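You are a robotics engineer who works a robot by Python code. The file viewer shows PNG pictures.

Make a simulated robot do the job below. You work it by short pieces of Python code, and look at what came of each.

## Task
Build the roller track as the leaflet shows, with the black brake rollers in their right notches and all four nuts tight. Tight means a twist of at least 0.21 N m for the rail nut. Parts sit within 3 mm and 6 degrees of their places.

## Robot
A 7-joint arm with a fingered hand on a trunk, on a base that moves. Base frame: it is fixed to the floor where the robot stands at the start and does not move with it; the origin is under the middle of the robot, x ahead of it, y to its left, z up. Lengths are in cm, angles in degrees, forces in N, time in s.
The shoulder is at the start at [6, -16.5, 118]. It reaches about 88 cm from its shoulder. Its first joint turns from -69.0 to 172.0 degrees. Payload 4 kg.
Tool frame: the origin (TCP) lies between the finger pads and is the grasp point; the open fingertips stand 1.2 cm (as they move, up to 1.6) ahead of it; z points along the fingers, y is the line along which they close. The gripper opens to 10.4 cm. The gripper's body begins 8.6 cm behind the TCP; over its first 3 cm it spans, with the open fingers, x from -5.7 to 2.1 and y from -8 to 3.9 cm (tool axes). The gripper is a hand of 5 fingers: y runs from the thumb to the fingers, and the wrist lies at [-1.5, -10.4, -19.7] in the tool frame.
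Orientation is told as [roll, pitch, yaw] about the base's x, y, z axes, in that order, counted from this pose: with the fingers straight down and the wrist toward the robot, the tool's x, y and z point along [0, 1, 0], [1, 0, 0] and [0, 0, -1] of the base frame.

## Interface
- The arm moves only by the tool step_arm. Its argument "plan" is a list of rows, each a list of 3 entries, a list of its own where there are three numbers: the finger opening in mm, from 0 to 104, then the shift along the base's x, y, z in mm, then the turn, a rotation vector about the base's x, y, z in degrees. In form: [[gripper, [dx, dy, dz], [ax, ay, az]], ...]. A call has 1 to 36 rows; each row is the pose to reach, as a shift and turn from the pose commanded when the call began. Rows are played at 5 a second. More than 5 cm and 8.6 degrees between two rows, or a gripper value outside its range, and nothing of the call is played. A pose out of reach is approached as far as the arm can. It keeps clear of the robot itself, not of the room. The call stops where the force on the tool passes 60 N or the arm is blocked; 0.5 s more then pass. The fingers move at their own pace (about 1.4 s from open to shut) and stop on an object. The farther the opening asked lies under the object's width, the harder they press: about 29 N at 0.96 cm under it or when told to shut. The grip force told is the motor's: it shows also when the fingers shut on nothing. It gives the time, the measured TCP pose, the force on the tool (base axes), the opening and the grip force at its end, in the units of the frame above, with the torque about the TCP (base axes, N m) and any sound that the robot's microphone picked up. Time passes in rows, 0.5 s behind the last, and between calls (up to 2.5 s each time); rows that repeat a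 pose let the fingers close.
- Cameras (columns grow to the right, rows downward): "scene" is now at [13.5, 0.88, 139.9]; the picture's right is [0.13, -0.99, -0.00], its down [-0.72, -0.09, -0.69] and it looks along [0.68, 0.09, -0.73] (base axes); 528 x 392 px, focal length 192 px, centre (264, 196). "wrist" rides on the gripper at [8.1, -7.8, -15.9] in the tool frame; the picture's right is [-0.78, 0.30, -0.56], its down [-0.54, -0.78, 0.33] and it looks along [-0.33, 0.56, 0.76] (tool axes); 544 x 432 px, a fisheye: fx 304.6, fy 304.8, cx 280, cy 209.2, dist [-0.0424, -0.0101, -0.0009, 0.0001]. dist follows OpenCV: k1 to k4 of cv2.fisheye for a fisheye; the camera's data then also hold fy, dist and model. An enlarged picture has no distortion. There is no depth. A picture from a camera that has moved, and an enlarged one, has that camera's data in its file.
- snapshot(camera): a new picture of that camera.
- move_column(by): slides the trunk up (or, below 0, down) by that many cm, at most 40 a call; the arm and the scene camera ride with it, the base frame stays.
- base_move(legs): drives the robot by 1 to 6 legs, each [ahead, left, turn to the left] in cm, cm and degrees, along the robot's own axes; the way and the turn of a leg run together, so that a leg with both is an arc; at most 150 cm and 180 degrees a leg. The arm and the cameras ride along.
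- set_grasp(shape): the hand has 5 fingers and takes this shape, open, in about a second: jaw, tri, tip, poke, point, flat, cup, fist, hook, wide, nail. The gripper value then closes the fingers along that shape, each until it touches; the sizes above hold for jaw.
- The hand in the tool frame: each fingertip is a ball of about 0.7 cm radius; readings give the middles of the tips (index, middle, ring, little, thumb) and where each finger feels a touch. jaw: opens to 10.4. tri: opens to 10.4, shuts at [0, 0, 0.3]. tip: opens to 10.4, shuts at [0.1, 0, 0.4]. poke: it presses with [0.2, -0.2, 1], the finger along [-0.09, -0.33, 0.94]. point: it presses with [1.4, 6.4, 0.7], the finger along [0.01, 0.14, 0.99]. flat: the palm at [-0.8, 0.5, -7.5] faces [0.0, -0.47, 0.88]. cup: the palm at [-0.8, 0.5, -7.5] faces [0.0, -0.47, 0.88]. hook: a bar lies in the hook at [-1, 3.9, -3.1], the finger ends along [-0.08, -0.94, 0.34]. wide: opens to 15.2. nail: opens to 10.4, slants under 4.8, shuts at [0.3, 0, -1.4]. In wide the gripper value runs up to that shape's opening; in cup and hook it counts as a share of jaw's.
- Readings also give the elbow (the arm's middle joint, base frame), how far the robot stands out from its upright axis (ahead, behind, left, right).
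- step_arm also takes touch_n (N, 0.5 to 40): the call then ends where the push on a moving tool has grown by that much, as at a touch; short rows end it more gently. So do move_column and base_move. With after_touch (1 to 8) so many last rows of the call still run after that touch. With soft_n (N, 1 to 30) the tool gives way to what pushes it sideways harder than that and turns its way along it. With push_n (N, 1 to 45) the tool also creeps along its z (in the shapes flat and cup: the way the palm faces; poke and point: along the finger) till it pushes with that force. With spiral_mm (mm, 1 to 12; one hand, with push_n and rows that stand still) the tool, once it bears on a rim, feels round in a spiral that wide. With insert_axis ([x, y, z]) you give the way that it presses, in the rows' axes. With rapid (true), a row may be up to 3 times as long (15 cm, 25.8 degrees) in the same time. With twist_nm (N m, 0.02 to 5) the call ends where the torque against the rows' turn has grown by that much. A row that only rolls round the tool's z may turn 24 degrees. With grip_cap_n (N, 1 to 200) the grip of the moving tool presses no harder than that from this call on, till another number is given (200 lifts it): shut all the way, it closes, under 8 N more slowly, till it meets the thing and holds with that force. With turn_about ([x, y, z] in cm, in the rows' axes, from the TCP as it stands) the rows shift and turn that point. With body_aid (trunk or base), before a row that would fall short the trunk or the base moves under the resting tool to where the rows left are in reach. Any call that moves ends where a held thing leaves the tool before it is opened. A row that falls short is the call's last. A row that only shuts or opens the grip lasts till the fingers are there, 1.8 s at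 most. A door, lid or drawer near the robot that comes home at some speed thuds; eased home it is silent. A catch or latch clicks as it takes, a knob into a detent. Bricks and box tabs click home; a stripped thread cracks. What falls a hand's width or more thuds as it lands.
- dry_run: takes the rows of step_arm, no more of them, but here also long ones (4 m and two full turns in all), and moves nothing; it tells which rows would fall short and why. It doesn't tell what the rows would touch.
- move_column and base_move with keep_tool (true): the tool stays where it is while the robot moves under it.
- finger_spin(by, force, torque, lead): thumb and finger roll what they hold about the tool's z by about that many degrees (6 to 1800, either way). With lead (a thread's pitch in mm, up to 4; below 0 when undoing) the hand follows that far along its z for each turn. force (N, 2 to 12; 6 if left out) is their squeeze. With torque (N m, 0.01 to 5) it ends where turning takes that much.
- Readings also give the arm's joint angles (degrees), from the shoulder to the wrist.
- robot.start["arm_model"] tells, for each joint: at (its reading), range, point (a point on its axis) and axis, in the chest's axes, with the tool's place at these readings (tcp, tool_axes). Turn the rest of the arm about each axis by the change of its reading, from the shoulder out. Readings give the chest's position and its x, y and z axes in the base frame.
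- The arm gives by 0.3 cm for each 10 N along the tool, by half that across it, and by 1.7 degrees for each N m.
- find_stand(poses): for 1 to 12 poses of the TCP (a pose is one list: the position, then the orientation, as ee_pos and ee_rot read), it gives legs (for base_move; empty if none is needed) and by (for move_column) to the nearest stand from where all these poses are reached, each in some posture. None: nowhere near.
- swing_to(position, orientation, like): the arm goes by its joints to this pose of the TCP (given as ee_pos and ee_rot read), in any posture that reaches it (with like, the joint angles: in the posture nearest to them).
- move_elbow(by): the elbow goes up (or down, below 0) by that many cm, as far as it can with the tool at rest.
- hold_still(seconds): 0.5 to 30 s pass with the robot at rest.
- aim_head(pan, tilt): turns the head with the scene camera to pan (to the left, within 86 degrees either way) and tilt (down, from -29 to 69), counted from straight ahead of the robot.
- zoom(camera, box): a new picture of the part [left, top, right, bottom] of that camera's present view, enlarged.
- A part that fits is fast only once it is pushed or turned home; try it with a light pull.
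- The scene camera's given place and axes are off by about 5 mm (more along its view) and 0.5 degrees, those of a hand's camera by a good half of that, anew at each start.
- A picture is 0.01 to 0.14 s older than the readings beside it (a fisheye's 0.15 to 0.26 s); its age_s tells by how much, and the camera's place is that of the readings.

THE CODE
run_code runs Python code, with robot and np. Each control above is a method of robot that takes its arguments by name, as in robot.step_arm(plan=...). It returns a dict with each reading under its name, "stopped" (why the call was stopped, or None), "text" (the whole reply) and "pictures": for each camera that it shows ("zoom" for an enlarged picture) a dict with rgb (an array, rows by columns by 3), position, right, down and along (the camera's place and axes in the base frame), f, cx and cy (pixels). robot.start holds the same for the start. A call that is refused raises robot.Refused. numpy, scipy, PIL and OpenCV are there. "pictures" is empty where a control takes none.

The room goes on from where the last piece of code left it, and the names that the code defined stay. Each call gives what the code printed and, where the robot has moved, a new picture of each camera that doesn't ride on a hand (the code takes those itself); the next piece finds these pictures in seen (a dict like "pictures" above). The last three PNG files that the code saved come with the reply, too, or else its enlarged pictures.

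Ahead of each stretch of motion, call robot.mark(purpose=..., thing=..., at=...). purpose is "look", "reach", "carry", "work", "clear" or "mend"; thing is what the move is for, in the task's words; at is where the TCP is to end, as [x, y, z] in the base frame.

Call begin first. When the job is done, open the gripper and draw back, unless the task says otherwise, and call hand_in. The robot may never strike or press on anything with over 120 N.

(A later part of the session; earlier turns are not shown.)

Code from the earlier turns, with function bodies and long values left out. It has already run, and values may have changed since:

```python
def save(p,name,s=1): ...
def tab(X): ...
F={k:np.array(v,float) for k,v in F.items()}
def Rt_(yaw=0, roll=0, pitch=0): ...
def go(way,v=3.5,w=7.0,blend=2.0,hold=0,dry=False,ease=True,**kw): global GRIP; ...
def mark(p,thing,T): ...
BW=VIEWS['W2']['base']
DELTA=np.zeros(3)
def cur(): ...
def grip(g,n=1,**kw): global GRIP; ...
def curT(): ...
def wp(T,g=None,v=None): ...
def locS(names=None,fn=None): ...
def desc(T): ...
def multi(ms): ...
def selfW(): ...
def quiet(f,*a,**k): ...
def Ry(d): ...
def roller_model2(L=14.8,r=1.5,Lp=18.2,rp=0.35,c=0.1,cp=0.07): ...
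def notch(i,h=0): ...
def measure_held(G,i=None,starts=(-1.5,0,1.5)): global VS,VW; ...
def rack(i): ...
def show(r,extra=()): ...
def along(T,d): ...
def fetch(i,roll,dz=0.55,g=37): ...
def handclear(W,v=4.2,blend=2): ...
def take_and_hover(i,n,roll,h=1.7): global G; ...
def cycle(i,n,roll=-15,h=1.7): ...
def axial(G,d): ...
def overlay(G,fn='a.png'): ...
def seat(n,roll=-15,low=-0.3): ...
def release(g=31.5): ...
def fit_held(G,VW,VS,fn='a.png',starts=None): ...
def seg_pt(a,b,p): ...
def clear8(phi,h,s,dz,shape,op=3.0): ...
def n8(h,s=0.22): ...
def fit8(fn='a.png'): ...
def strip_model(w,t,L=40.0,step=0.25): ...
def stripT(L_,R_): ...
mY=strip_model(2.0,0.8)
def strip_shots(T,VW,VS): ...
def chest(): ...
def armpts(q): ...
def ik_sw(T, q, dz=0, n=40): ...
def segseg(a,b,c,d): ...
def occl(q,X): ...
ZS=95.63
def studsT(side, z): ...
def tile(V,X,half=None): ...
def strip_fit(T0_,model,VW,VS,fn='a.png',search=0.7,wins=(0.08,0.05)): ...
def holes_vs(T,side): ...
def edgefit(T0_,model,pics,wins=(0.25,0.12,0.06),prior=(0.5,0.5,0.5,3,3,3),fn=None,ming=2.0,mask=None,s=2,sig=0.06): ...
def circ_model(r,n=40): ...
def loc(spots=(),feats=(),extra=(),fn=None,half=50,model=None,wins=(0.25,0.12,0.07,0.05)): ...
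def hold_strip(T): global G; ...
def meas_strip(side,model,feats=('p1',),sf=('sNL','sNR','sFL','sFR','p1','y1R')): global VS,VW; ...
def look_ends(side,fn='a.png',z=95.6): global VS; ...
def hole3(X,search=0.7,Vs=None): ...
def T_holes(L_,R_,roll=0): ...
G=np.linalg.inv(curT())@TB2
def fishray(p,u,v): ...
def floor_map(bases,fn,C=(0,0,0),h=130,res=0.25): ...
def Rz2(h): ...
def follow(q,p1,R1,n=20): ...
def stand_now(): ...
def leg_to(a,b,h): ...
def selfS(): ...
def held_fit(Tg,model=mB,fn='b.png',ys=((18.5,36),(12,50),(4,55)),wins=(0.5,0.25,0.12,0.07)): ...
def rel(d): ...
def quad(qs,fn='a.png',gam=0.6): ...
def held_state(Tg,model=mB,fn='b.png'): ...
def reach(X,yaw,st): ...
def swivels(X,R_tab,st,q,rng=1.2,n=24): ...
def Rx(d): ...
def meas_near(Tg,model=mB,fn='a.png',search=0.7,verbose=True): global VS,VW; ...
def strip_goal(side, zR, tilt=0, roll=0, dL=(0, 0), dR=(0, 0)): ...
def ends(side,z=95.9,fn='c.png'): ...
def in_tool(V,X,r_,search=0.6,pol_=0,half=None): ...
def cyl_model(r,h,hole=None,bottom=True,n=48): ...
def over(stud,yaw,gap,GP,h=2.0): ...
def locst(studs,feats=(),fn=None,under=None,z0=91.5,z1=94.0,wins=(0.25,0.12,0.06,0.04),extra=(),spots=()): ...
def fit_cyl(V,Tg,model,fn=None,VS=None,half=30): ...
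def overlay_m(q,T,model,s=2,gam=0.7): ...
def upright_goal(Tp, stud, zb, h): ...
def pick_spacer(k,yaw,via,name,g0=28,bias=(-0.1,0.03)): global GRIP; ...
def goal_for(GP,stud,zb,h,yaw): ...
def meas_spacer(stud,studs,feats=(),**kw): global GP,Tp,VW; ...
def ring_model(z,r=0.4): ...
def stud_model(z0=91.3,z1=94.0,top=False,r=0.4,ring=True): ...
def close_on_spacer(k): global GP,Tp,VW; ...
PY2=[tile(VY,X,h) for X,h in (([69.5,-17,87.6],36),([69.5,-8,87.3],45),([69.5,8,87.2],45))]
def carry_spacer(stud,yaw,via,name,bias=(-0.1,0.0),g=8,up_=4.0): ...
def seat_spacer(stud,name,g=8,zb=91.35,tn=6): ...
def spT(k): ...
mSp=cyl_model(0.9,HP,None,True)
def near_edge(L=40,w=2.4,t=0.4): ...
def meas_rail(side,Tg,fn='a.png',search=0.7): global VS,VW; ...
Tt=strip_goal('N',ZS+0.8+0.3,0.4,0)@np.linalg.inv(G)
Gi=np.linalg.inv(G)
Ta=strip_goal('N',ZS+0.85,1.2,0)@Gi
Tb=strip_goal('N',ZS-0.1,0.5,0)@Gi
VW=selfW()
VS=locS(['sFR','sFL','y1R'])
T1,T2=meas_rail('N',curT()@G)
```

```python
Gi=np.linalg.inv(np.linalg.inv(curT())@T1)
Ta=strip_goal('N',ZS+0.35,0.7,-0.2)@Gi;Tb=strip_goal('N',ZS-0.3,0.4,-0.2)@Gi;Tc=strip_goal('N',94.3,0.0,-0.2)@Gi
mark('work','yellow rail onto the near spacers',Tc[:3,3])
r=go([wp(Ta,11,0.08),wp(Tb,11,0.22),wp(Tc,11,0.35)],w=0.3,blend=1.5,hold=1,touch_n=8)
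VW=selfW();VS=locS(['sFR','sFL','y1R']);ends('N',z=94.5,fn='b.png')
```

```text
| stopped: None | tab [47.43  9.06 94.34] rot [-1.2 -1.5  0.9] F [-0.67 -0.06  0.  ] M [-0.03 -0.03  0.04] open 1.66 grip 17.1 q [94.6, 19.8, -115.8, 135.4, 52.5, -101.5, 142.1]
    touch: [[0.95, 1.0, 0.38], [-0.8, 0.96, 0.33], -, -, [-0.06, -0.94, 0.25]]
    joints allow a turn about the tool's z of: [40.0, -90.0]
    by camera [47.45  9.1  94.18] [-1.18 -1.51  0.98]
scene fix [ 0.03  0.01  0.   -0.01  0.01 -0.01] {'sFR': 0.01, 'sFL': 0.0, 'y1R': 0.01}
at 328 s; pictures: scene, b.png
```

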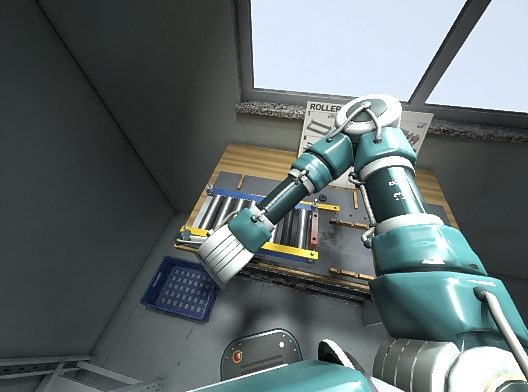

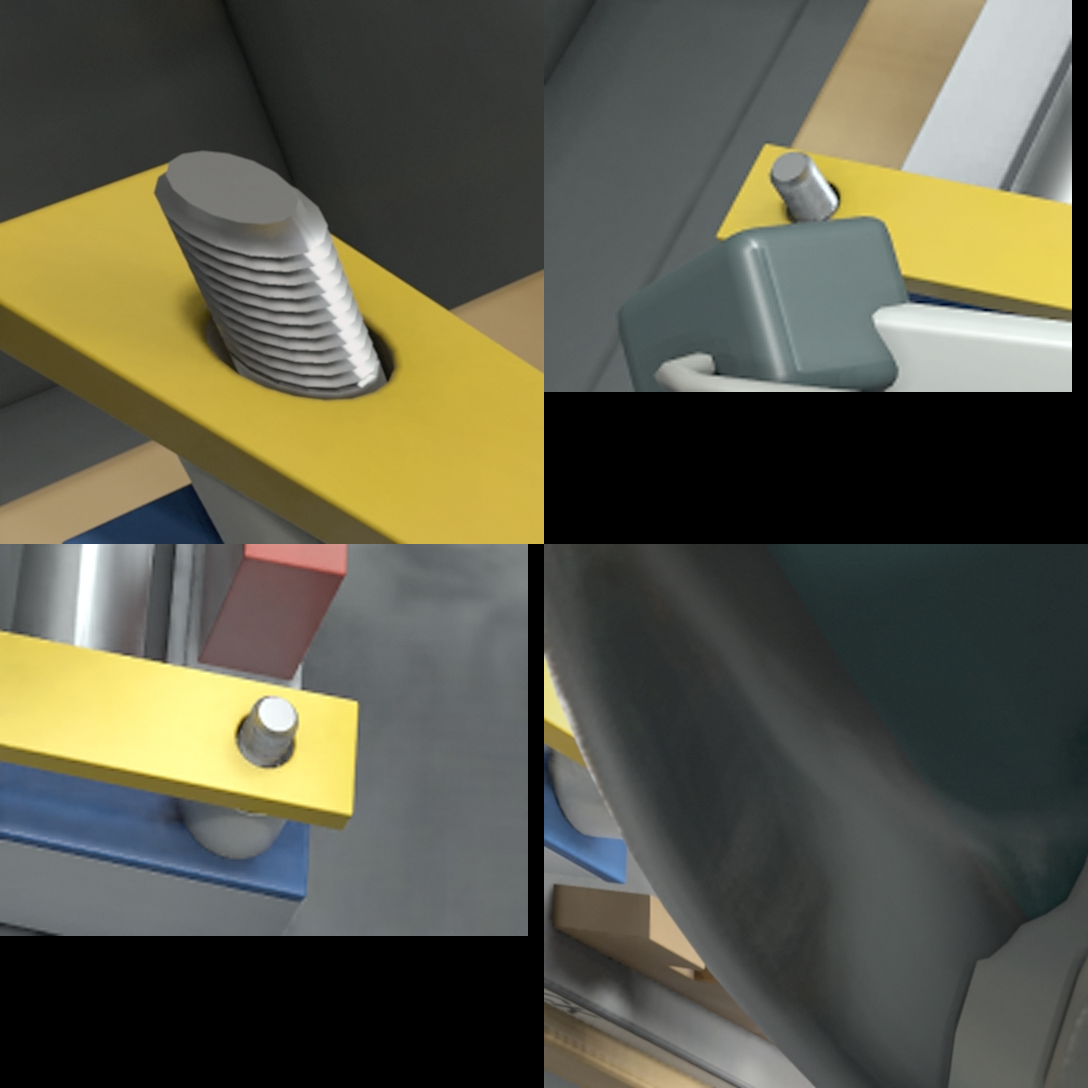

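```python
F['y1L']=np.array([68.7,19.7,86.93])
TY1=T_holes(F['y1L'],F['y1R']);mY=strip_model(2.0,0.72)
TY1=edgefit(TY1,mY,PY2+[tile(VS,[69.8,-15,87.8],20)],wins=(0.2,0.1,0.05),prior=(0.15,0.05,0.1,0.2,4,0.4),fn='a.png',s=1);print(desc(TY1),(TY1@[0,18.5,0,1]),(TY1@[0,-18.5,0,1]))
p0,_=cur();mark('clear','let go of the near yellow rail',np.r_[p0[:2],98]);robot.step_arm(plan=[[28,[0,0,0],[0,0,0]]]);GRIP=28
gp=(TY1@[0,-17.2,0,1])[:3];yy=desc(TY1)[5];pe=gp+[-0.12,0,2.2]
mark('reach','second yellow rail, by its right end',gp)
way=[(np.r_[p0[:2]+[0.5,0],98.3],None,28,2.5),([62,4,99],Rt_(yy),28),([69,-14.5,98.3],Rt_(yy),28),(pe+[0,0,2.5],Rt_(yy),28),(pe,Rt_(yy),28,1.5)]
r=go(way,v=3.6,blend=2,hold=2);print(r['fingertips']);save(BW,'w.png',2)
VW=locst(['sFR'],['n1','n0'],fn='b.png',z0=93.7,z1=94.1,extra=[(mSp,spT('sFR'))])
```

```text
edgefit x [ 0.11  0.01 -0.01  0.1   1.45 -0.24] sd [0.04 0.01 0.05 0.15 0.44 0.12] inl 435 / 482
[69.4   1.23 87.45 -1.52  1.44  1.55] [68.89 19.72 86.96  1.  ] [ 69.91 -17.25  87.94   1.  ]
| stopped: None | tab [ 69.67 -16.09  90.13] rot [-0.1  0.3  1.6] F [ 0.67  0.06 -0.5 ] M [-0.01 -0.01 -0.01] open 2.91 grip 0.0 q [99.0, 79.2, -125.3, 119.6, 36.9, -56.8, 85.5]
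    mean force: [-0.16, -0.04, 0.14]
    joints allow a turn about the tool's z of: [110.0, -40.0]
    by camera [ 69.69 -15.87  90.05] [-0.1   0.26  1.54]
[[0.91, 2.09, 0.36], [-0.88, 2.05, 0.33], [-2.53, -0.66, -5.44], [-3.63, -0.79, -6.23], [-0.06, -2.22, 0.34]]
edgefit x [-0.16 -0.04  0.03 -0.02 -0.04  0.03] sd [0.02 0.01 0.05 0.11 0.1  0.09] inl 159 / 190
hand shift [ 0.16  0.04 -0.03] rot [-0.    0.06 -0.01] tcp [ 69.84 -15.94  90.06]
at 334 s; pictures: scene, a.png, w.png, b.png
```

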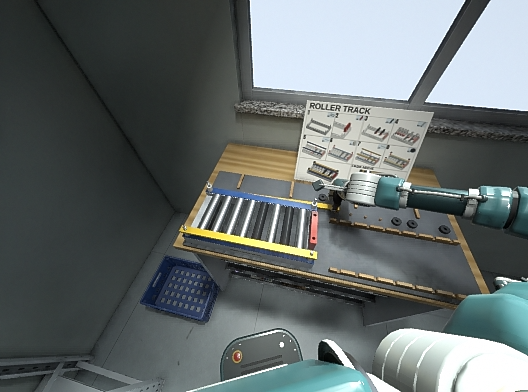

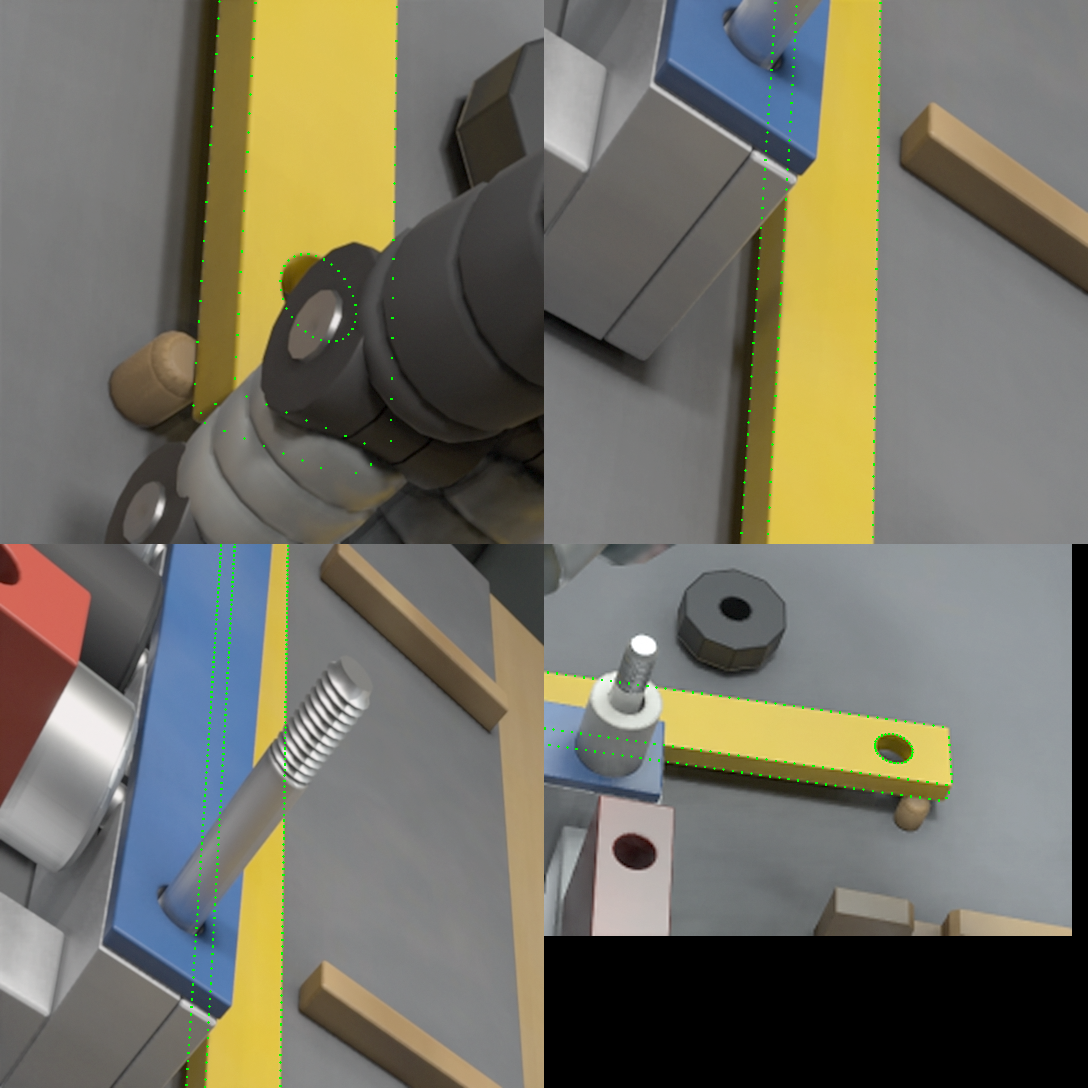

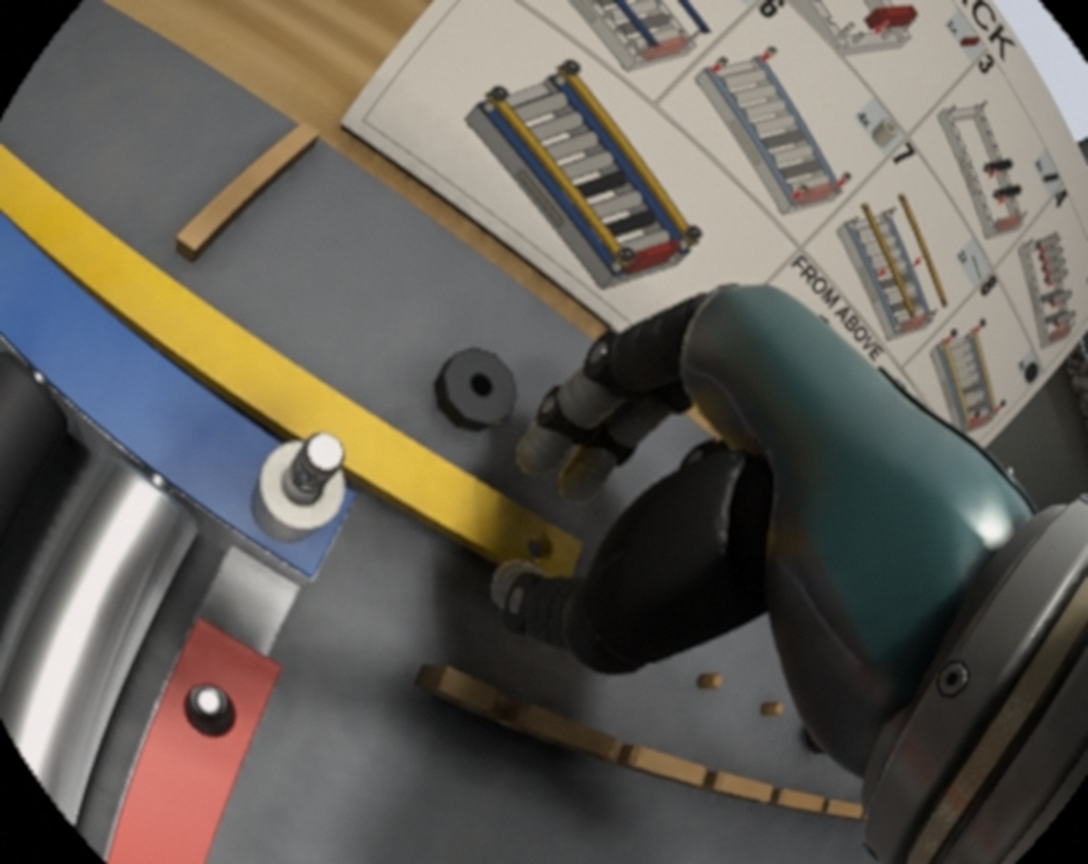

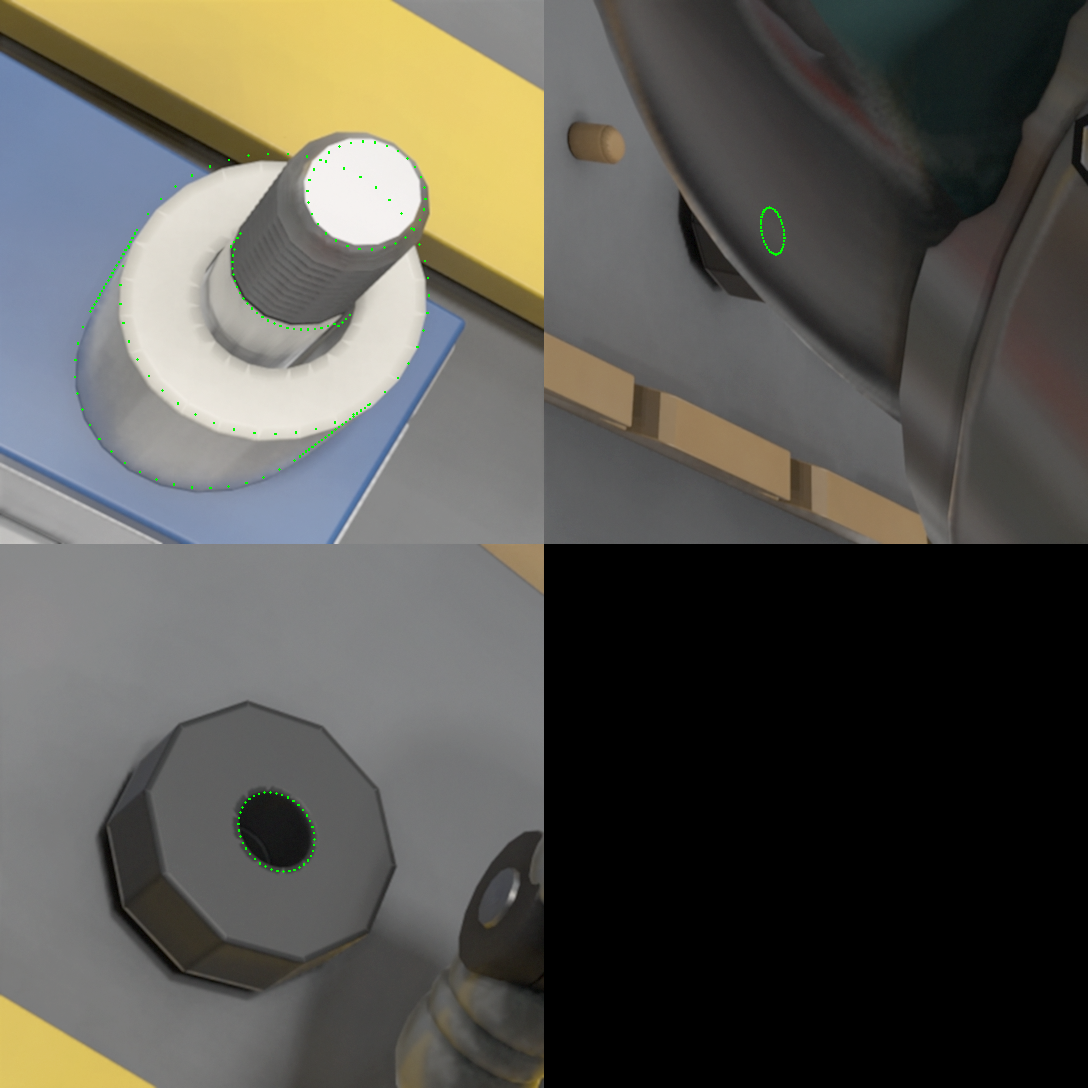

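```python
gp=(TY1@[0,-17.2,0,1])[:3]+[0.02,0,-0.08]
mark('reach','second yellow rail, by its right end',gp)
r=go([(gp,Rt_(yy),28)],v=1.0,blend=1.5)
r=grip(11,2)
p0,_=cur();p0=p0+[0.14,0.03,0];DELTA=DELTA+[0.14,0.03,0]
pe=np.array([68.97,p0[1]-14.5,p0[2]+0.52])
mark('carry','second yellow rail: draw it out from behind the frame',pe)
way=[(p0+[0,0,1.1],Rt_(yy,-1.6),11,0.8),(pe+[0,0,0.6],Rt_(0.3,-1.7),11,2.0)]
r=go(way,blend=2,hold=2);save(BW,'w.png',2)
VW=locst(['sFR'],['n0'],fn='b.png',z0=93.7,z1=94.1,extra=[(mSp,spT('sFR'))])
VS=locS(['sFL','sFR','sNL','sNR','n0'])
L_=np.array([69.05,5.2,87.0]);R_=np.array([68.97,-31.75,89.0]);Tg=T_holes(L_,R_)
pics=[q for q in [tile(VW,(Tg@[0,y,0,1])[:3],h) for y,h in((2,45),(-6,55),(-14,55))]+[tile(VS,(Tg@[0,-4,0,1])[:3],30)] if q is not None]
Tg=edgefit(Tg,mY,pics,wins=(0.4,0.2,0.1,0.05),prior=(0.2,0.1,0.1,0.2,4,0.8),fn='a.png',s=1);print(desc(Tg),Tg@[0,18.5,0,1],Tg@[0,-18.5,0,1])
```

```text
| stopped: None | tab [ 69.83 -16.14  87.91] rot [ 0.1 -0.2  1.5] F [ 0.11 -0.26  0.  ] M [-0.02  0.02  0.04] open 2.91 grip 0.0 q [95.5, 77.8, -125.8, 117.8, 32.9, -54.5, 89.2]
    joints allow a turn about the tool's z of: [110.0, -30.0]
    by camera [ 69.7  -16.04  87.76] [ 0.16 -0.1   1.58]
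| stopped: None | tab [ 69.79 -16.08  87.79] rot [ 0.1 -0.2  1.5] F [ 0.72  0.47 -0.1 ] M [0.   0.   0.01] open 1.6 grip 19.5 q [95.4, 77.7, -125.8, 117.8, 32.7, -54.4, 89.4]
    mean force: [0.17, -0.19, 0.26]
    fingertips: [[0.89, 1.51, 0.33], [-0.73, 1.49, 0.27], [-2.45, -0.66, -6.01], [-3.58, -0.73, -6.45], [-0.02, -1.45, 0.12]]
    touch: [[0.92, 0.99, 0.27], [-0.82, 0.98, 0.23], -, -, [0.06, -1.0, 0.18]]
    joints allow a turn about the tool's z of: [110.0, -30.0]
    by camera [ 69.84 -16.08  87.88] [ 0.1  -0.17  1.58]
| stopped: None | tab [ 68.8  -30.74  88.89] rot [-1.7  0.3  0.3] F [-0.69  0.17  0.2 ] M [-0.02 -0.05  0.02] open 1.54 grip 14.1 q [94.7, 99.7, -121.2, 114.0, 40.9, -44.0, 62.7]
    mean force: [-0.43, 0.0, -0.45]
    touch: [[0.93, 1.04, 0.36], [-0.79, 0.99, 0.28], -, -, [0.05, -1.01, 0.26]]
    joints allow a turn about the tool's z of: [130.0, -20.0]
    by camera [ 68.83 -30.74  88.8 ] [-1.71  0.26  0.25]
edgefit x [-0.09 -0.09 -0.07 -0.05  0.02  0.02] sd [0.06 0.05 0.07 0.12 0.12 0.11] inl 39 / 40
hand shift [0.09 0.1  0.07] rot [0.05 0.02 0.01] tcp [ 68.91 -30.64  88.91]
scene fix [ 0.04 -0.    0.   -0.    0.01  0.  ] {'sFL': 0.01, 'sFR': 0.0, 'sNL': 0.01, 'sNR': 0.0, 'n0': 0.0}
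edgefit x [-0.25 -0.    0.21 -0.06  3.07  0.22] sd [0.02 0.1  0.03 0.15 0.38 0.09] inl 507 / 533
[ 68.76 -13.26  88.21  -3.15   3.08  -0.07] [68.73  5.21 87.19  1.  ] [ 68.79 -31.74  89.23   1.  ]
at 339 s; pictures: scene, w.png, b.png, a.png
```

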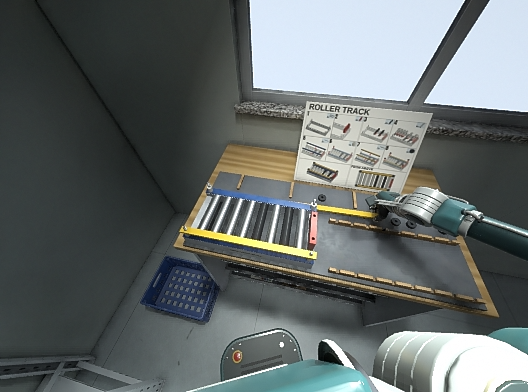

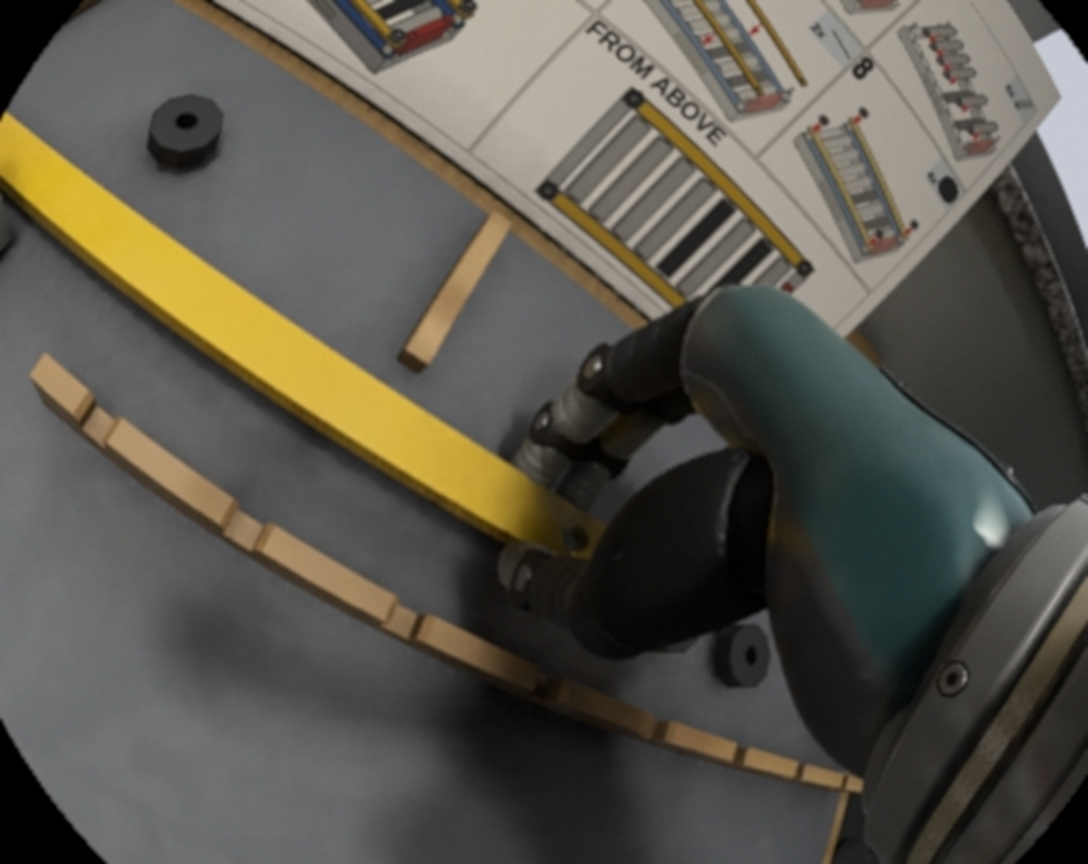

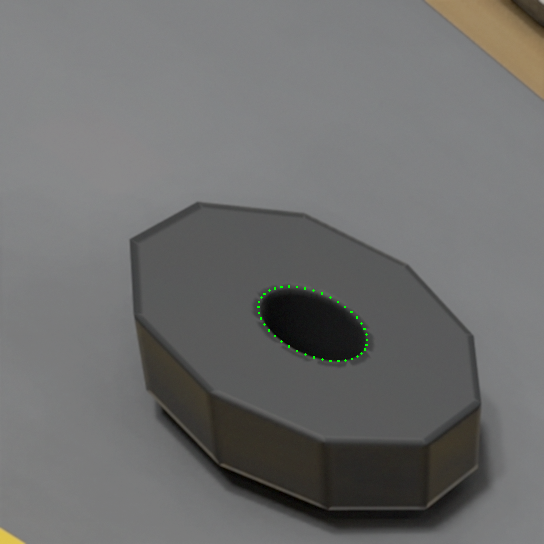

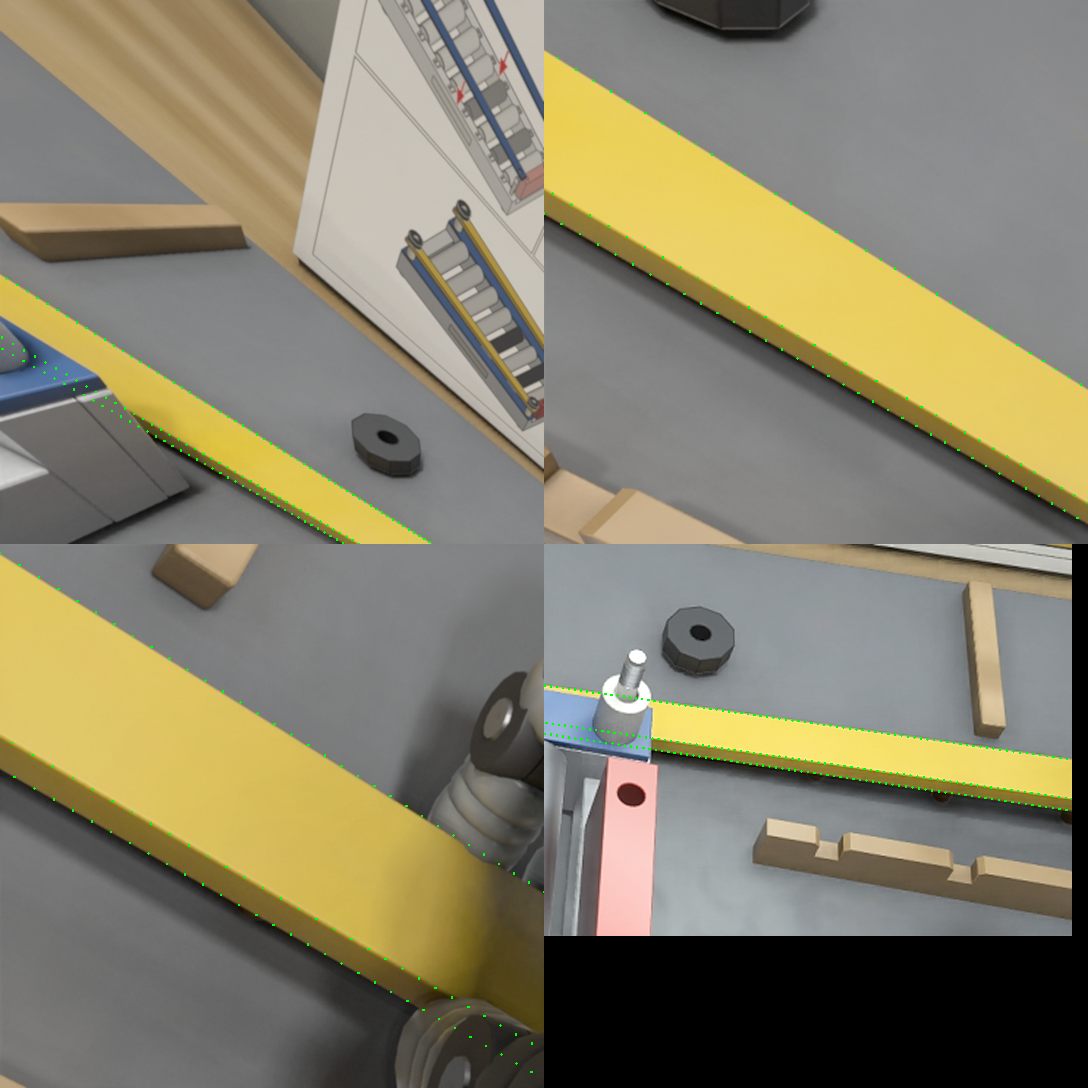

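```python
p0,_=cur();mark('carry','second yellow rail: rest it on the peg',p0-[0,0,0.6])
r=go([(p0+[0.02,0,-0.6],Rt_(0.3,-0.9),11)],v=0.3,w=0.4,blend=1)
r=grip(29)
VW=locst([],['n0'],fn=None);VS=locS(['sFL','sFR','sNL','sNR','n0'])
L_=np.array([68.85,5.2,86.98]);R_=np.array([68.9,-31.75,88.47]);Tg=T_holes(L_,R_)
pics=[q for q in [tile(VW,(Tg@[0,y,0,1])[:3],h) for y,h in((-18,30),(-6,55),(-14,55))]+[tile(VS,(Tg@[0,-4,0,1])[:3],30)] if q is not None]
TY1=edgefit(Tg,mY,pics,wins=(0.3,0.2,0.1,0.05),prior=(0.2,0.15,0.02,0.08,4,0.8),fn='a.png',s=1);print(desc(TY1),TY1@[0,18.5,0,1],TY1@[0,-18.5,0,1])
```

```text
| stopped: None | tab [ 68.91 -30.52  88.43] rot [-1.   0.   0.2] F [ 0.02 -0.22  0.3 ] M [ 0.   -0.02 -0.01] open 1.66 grip 17.0 q [94.4, 99.4, -122.0, 113.7, 39.9, -42.7, 64.2]
    touch: [[0.88, 0.99, 0.24], [-0.9, 1.0, 0.36], -, -, [0.01, -0.96, 0.25]]
    joints allow a turn about the tool's z of: [130.0, -20.0]
    by camera [ 68.9  -30.45  88.31] [-0.98  0.04  0.2 ]
| stopped: None | tab [ 68.9  -30.51  88.41] rot [-1.   0.1  0.2] F [0.43 0.8  1.  ] M [ 0.01 -0.03 -0.02] open 2.96 grip 0.1 q [94.3, 99.4, -122.0, 113.7, 39.9, -42.8, 64.2]
    mean force: [-0.04, 0.2, 0.03]
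    fingertips: [[0.85, 2.13, 0.4], [-0.86, 2.11, 0.46], [-2.48, -0.71, -5.59], [-3.58, -0.82, -6.28], [-0.13, -2.24, 0.31]]
    joints allow a turn about the tool's z of: [130.0, -20.0]
    by camera [ 68.91 -30.44  88.29] [-0.99  0.06  0.2 ]
edgefit x [-0.04  0.01 -0.02 -0.02  0.01  0.01] sd [0.07 0.05 0.07 0.12 0.12 0.12] inl 40 / 40
hand shift [ 0.04 -0.01  0.02] rot [ 0.01  0.01 -0.02] tcp [ 68.94 -30.48  88.37]
scene fix [ 0.03  0.01  0.02 -0.01  0.02  0.01] {'sFL': 0.02, 'sFR': 0.0, 'sNL': 0.02, 'sNR': 0.01, 'n0': 0.0}
edgefit x [ 0.   -0.01  0.02 -0.05  0.96  0.1 ] sd [0.02 0.03 0.02 0.08 0.6  0.06] inl 314 / 489
[ 68.88 -13.29  87.75  -2.36   0.97   0.14] [68.82  5.2  86.99  1.  ] [ 68.93 -31.77  88.51   1.  ]
at 342 s; pictures: scene, a.png
```

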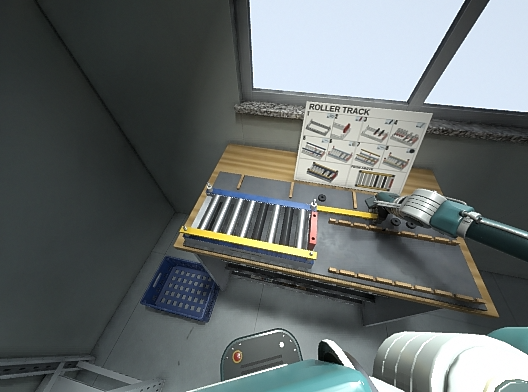

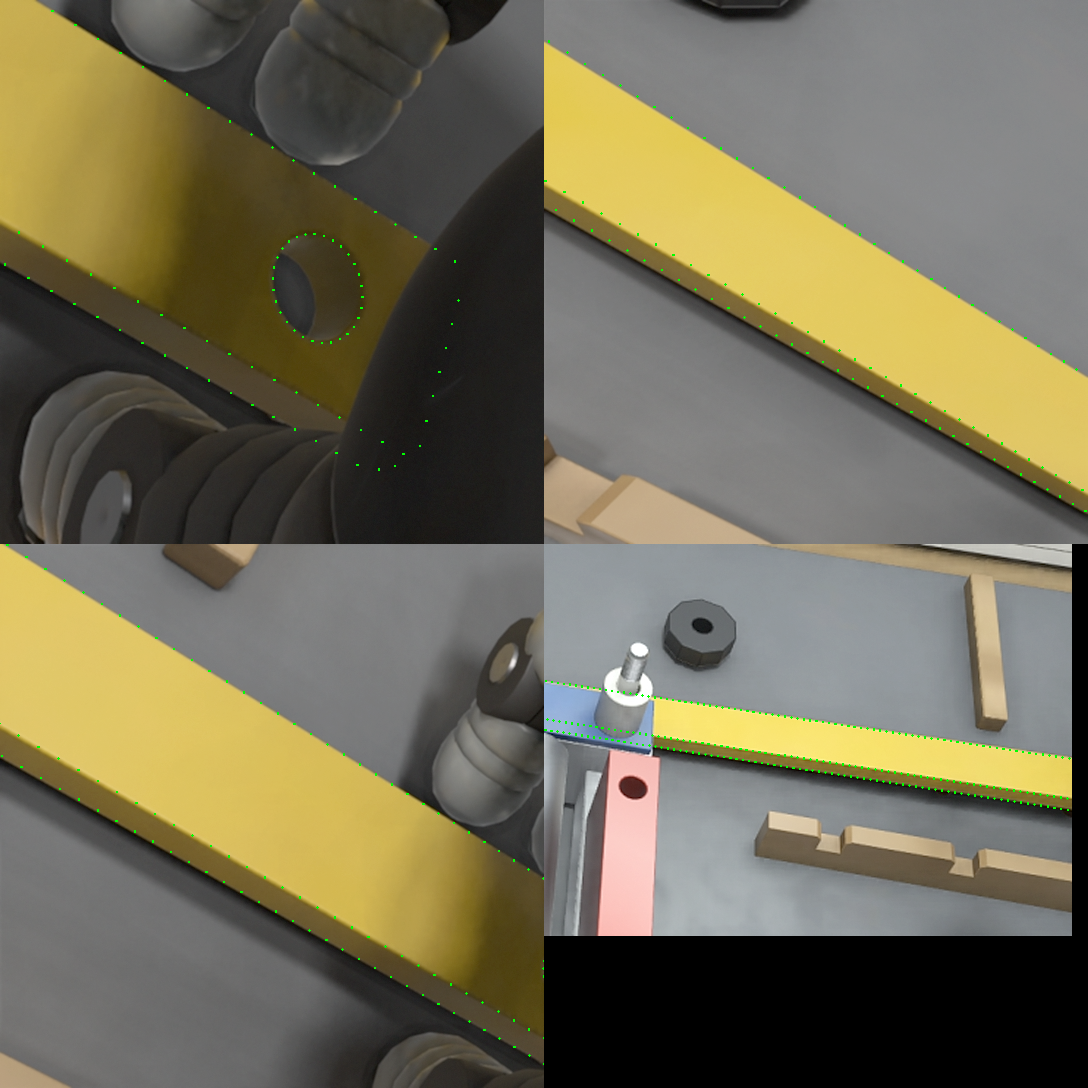

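```python
gp=(TY1@[0,-0.85,0,1])[:3]+[0.0,0,-0.12];Rg=Rt_(0.15,-2.2)
mark('reach','second yellow rail, by its middle',gp)
p0,_=cur()
r=go([((p0+gp)/2+[0,0,0.3],Rg,29),(gp+[-0.05,0,0],Rg,29)],v=2.4,blend=2.5,hold=1)
VW=locst(['sFR'],['n0'],fn=None,z0=93.7,z1=94.1,extra=[(mSp,spT('sFR'))])
d=(np.linalg.inv(curT())@TY1)[:3,3];print('rail in tool',d);save(BW,'w.png',2)
if abs(d[1])<0.25 and -0.35<d[2]<0.02:
    hold_strip(TY1);r=grip(11,2)
    p0,_=cur();mark('carry','second yellow rail to the far studs',[65.6,9.4,97])
    r=go([(p0+[0.5,0,2.5],Rt_(0.15,-1),11)],v=1.0,blend=1.5,hold=2);print(r['fingertips']);save(BW,'a.png',2)
```

```text
| stopped: None | tab [ 68.83 -14.17  87.63] rot [-2.   0.   0.2] F [-0.43 -0.26 -0.3 ] M [-0.01 -0.01  0.02] open 2.94 grip 0.0 q [88.8, 74.1, -119.8, 119.2, 31.1, -61.1, 93.1]
    joints allow a turn about the tool's z of: [110.0, -40.0]
    by camera [ 68.72 -14.21  87.62] [-2.04  0.03  0.23]
edgefit x [-0.12  0.19 -0.03 -0.03  0.01  0.04] sd [0.03 0.02 0.05 0.1  0.09 0.1 ] inl 157 / 190
hand shift [ 0.12 -0.19  0.03] rot [ 0.05 -0.01 -0.05] tcp [ 68.89 -14.38  87.65]
rail in tool [ 1.09 -0.01 -0.13]
in hand [ 1.09 -0.01 -0.13] [-0.37  0.96  0.  ]
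| stopped: None | tab [ 68.81 -14.21  87.61] rot [-2.   0.   0.2] F [-0.56  0.76 -0.5 ] M [0.03 0.03 0.01] open 1.69 grip 21.4 q [88.8, 74.1, -119.8, 119.2, 31.1, -61.0, 93.1]
    mean force: [-0.22, -0.05, 0.25]
    fingertips: [[0.81, 1.59, 0.35], [-1.05, 1.52, 0.36], [-2.49, -0.72, -5.96], [-3.56, -0.78, -6.61], [0.02, -1.38, 0.25]]
    touch: [[0.93, 1.1, 0.34], [-1.04, 0.96, 0.28], -, -, [-0.03, -0.99, 0.24]]
    joints allow a turn about the tool's z of: [110.0, -40.0]
    by camera [ 68.71 -14.24  87.6 ] [-1.99  0.04  0.26]
| stopped: None | tab [ 69.29 -14.09  90.09] rot [-1.3 -0.4  0.2] F [-0.35 -0.61 -1.4 ] M [-0.03  0.01  0.  ] open 1.67 grip 17.5 q [91.2, 75.9, -117.7, 120.5, 34.7, -62.2, 89.5]
    mean force: [0.07, 0.12, -0.55]
    touch: [[0.9, 0.97, 0.46], [-0.81, 0.94, 0.3], -, -, [-0.04, -1.03, 0.23]]
    joints allow a turn about the tool's z of: [110.0, -40.0]
    by camera [ 69.32 -14.21  90.18] [-1.31 -0.32  0.27]
[[0.95, 1.47, 0.36], [-0.78, 1.54, 0.26], [-2.5, -0.43, -6.57], [-3.69, -0.52, -7.1], [0.03, -1.46, 0.16]]
at 348 s; pictures: scene, w.png, a.png
```

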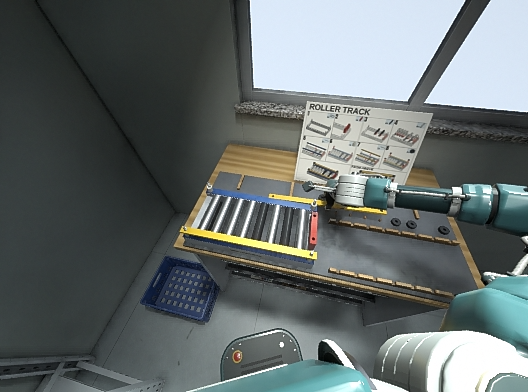

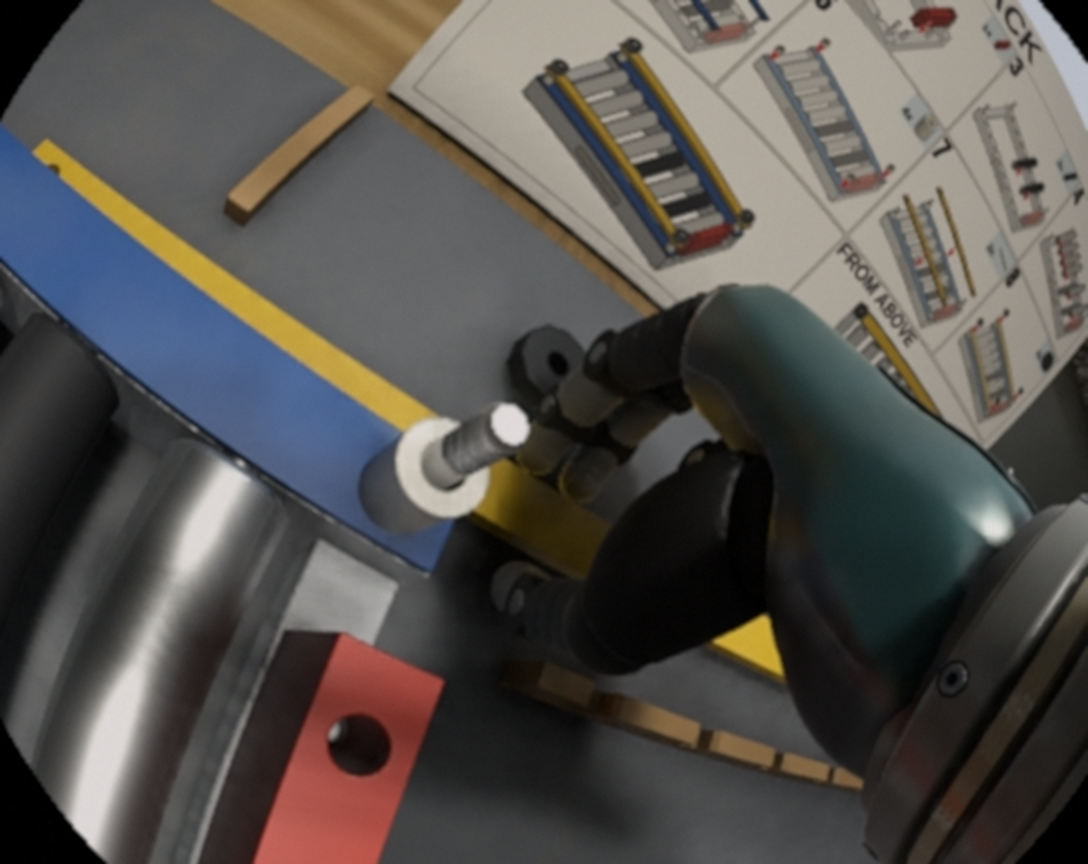

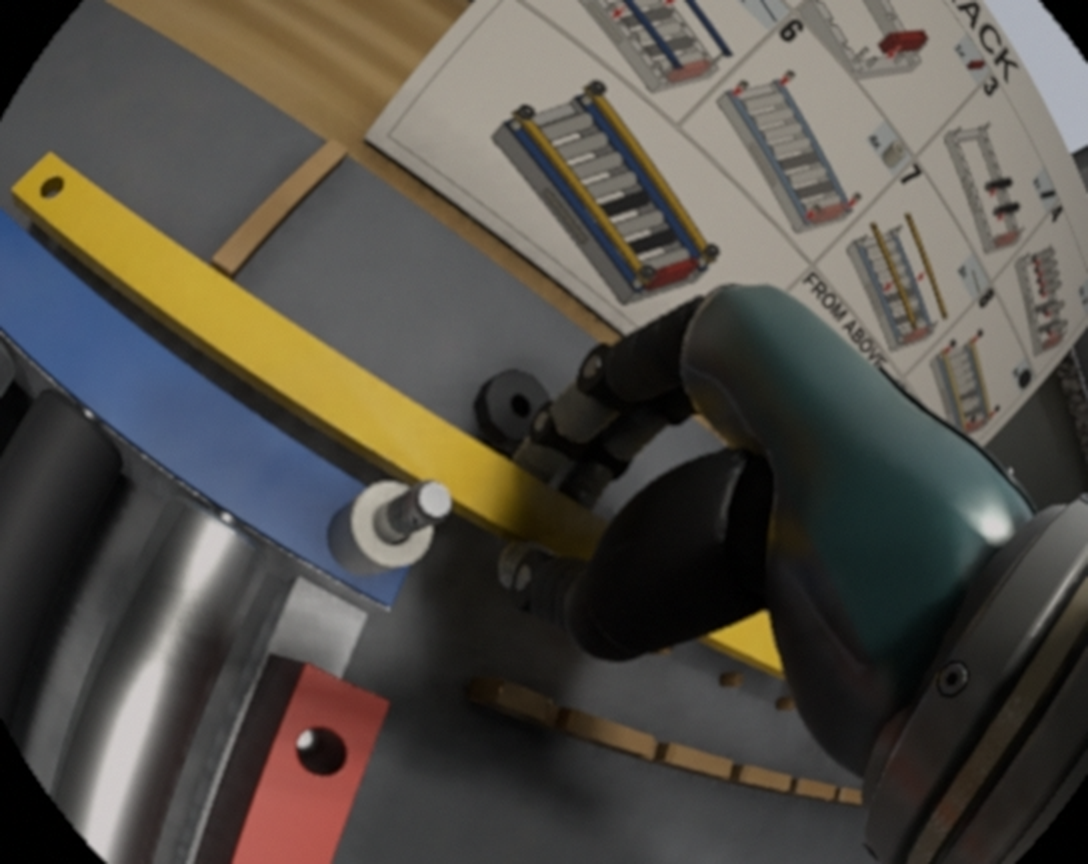

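```python
VW=locst(['sFR'],['n0'],fn=None,z0=93.7,z1=94.1,extra=[(mSp,spT('sFR'))]);VS=locS(['sFL','sNL','sNR'])
T1,T2=strip_fit(curT()@G,mY,VW,VS,fn='c.png',search=0.9,wins=(0.15,0.08,0.05));hold_strip(T2)
Tt=strip_goal('F',ZS+0.72+0.6,0.5,0)@np.linalg.inv(G);p0,_=cur();pe,Re,_=wp(Tt)
mark('carry','second yellow rail to the far studs',pe)
way=[(p0+[0.6,0,8.6],None,11,2.5),(pe+[1.5,-4,1.7],Re,11),(pe,Re,11,1.2)]
r=go(way,v=3.0,blend=2.5,hold=4);print(r['fingertips'],tab(r['elbow']));save(BW,'w.png',2)
TBF=studsT('F',91.25)
def meas_railF(Tg,fn='a.png',search=0.7):
    global VW,VS
    VW=locst([],[],fn='b.png',wins=(0.25,0.12,0.06,0.04),extra=[(mSp,spT('sFL')),(mSp,spT('sFR')),(near_edge(),TBF)],spots=[(F['sFL']-[0,0,3.2],30),(F['sFR']-[0,0,3.2],22),([64.4,17,91.2],45)])
    VS=locS(['sNL','sNR','n1','n2'])
    T1,T2=strip_fit(Tg,mY,VW,VS,fn=fn,search=search,wins=(0.15,0.08,0.05));holes_vs(T1,'F');holes_vs(T2,'F');return T1,T2
T1,T2=meas_railF(curT()@G);hold_strip(T2)
```

```text
edgefit x [-0.16 -0.08  0.01 -0.02 -0.04  0.05] sd [0.02 0.02 0.04 0.11 0.1  0.1 ] inl 166 / 191
hand shift [ 0.16  0.08 -0.01] rot [ 0.02  0.01 -0.08] tcp [ 69.46 -14.07  90.13]
scene fix [ 0.03  0.01  0.01 -0.01 -0.    0.  ] {'sFL': 0.01, 'sNL': 0.01, 'sNR': 0.0}
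wrist 18.5 [69.1   5.    0.46  1.  ]
scene 18.5 [68.96  5.27  0.48  0.9 ]
scene -18.5 [ 70.   -31.95   0.5    0.76]
by holes [ 69.42 -13.15  90.31  -3.23   0.64   0.3 ] res 0.24
edgefit x [ 0.02 -0.   -0.03  0.05  1.3   0.02] sd [0.01 0.02 0.02 0.07 0.38 0.05] inl 605 / 686
by edges [ 69.44 -13.15  90.28  -3.18   1.94   0.25]
in hand [ 0.91 -0.02 -0.17] [-1.9   2.26  0.11]
| stopped: None | tab [65.42  8.33 96.98] rot [ 2.3 -2.   0.4] F [ 0.24 -0.74 -0.5 ] M [-0.01  0.    0.01] open 1.67 grip 18.0 q [93.8, 41.0, -108.5, 117.5, 45.9, -82.9, 109.7]
    mean force: [-0.12, 0.24, -1.23]
    touch: [[0.81, 0.99, 0.39], [-0.82, 1.0, 0.27], -, -, [-0.03, -0.94, 0.23]]
    joints allow a turn about the tool's z of: [80.0, -70.0]
    by camera [65.33  8.22 96.94] [ 2.36 -2.07  0.33]
[[0.81, 1.46, 0.38], [-0.9, 1.32, 0.31], [-2.5, -0.43, -6.57], [-3.69, -0.52, -7.1], [0.03, -1.46, 0.16]] [ 57.89 -24.57 124.89]
edgefit x [-0.12 -0.15  0.03 -0.09  0.01  0.09] sd [0.01 0.03 0.02 0.1  0.12 0.04] inl 213 / 252
hand shift [ 0.12  0.16 -0.03] rot [ 0.04  0.04 -0.05] tcp [65.49  8.43 96.93]
scene fix [ 0.02 -0.01  0.    0.01  0.01  0.01] {'sNL': 0.0, 'sNR': 0.0, 'n1': 0.0, 'n2': 0.0}
wrist 18.5 [65.56 27.84  0.49  1.  ]
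scene 18.5 [65.54 27.83  0.49  1.  ]
scene -18.5 [65.39 -9.19  0.49  1.  ]
by holes [65.45  9.31 97.19  0.42  0.22 -0.26] res 0.53
edgefit x [ 0.03  0.02 -0.04 -0.06 -0.56 -0.04] sd [0.01 0.02 0.02 0.08 0.33 0.05] inl 725 / 767
by edges [65.48  9.33 97.15  0.35 -0.34 -0.3 ]
  hole L [ 0.12 -0.05  1.7 ]
  hole R [-0.41 -0.05  1.43]
  hole L [ 0.16 -0.03  1.64]
  hole R [-0.4  -0.03  1.41]
in hand [ 0.91 -0.01 -0.18] [-2.09  1.68 -0.64]
at 352 s; pictures: scene, w.png, b.png, a.png
```

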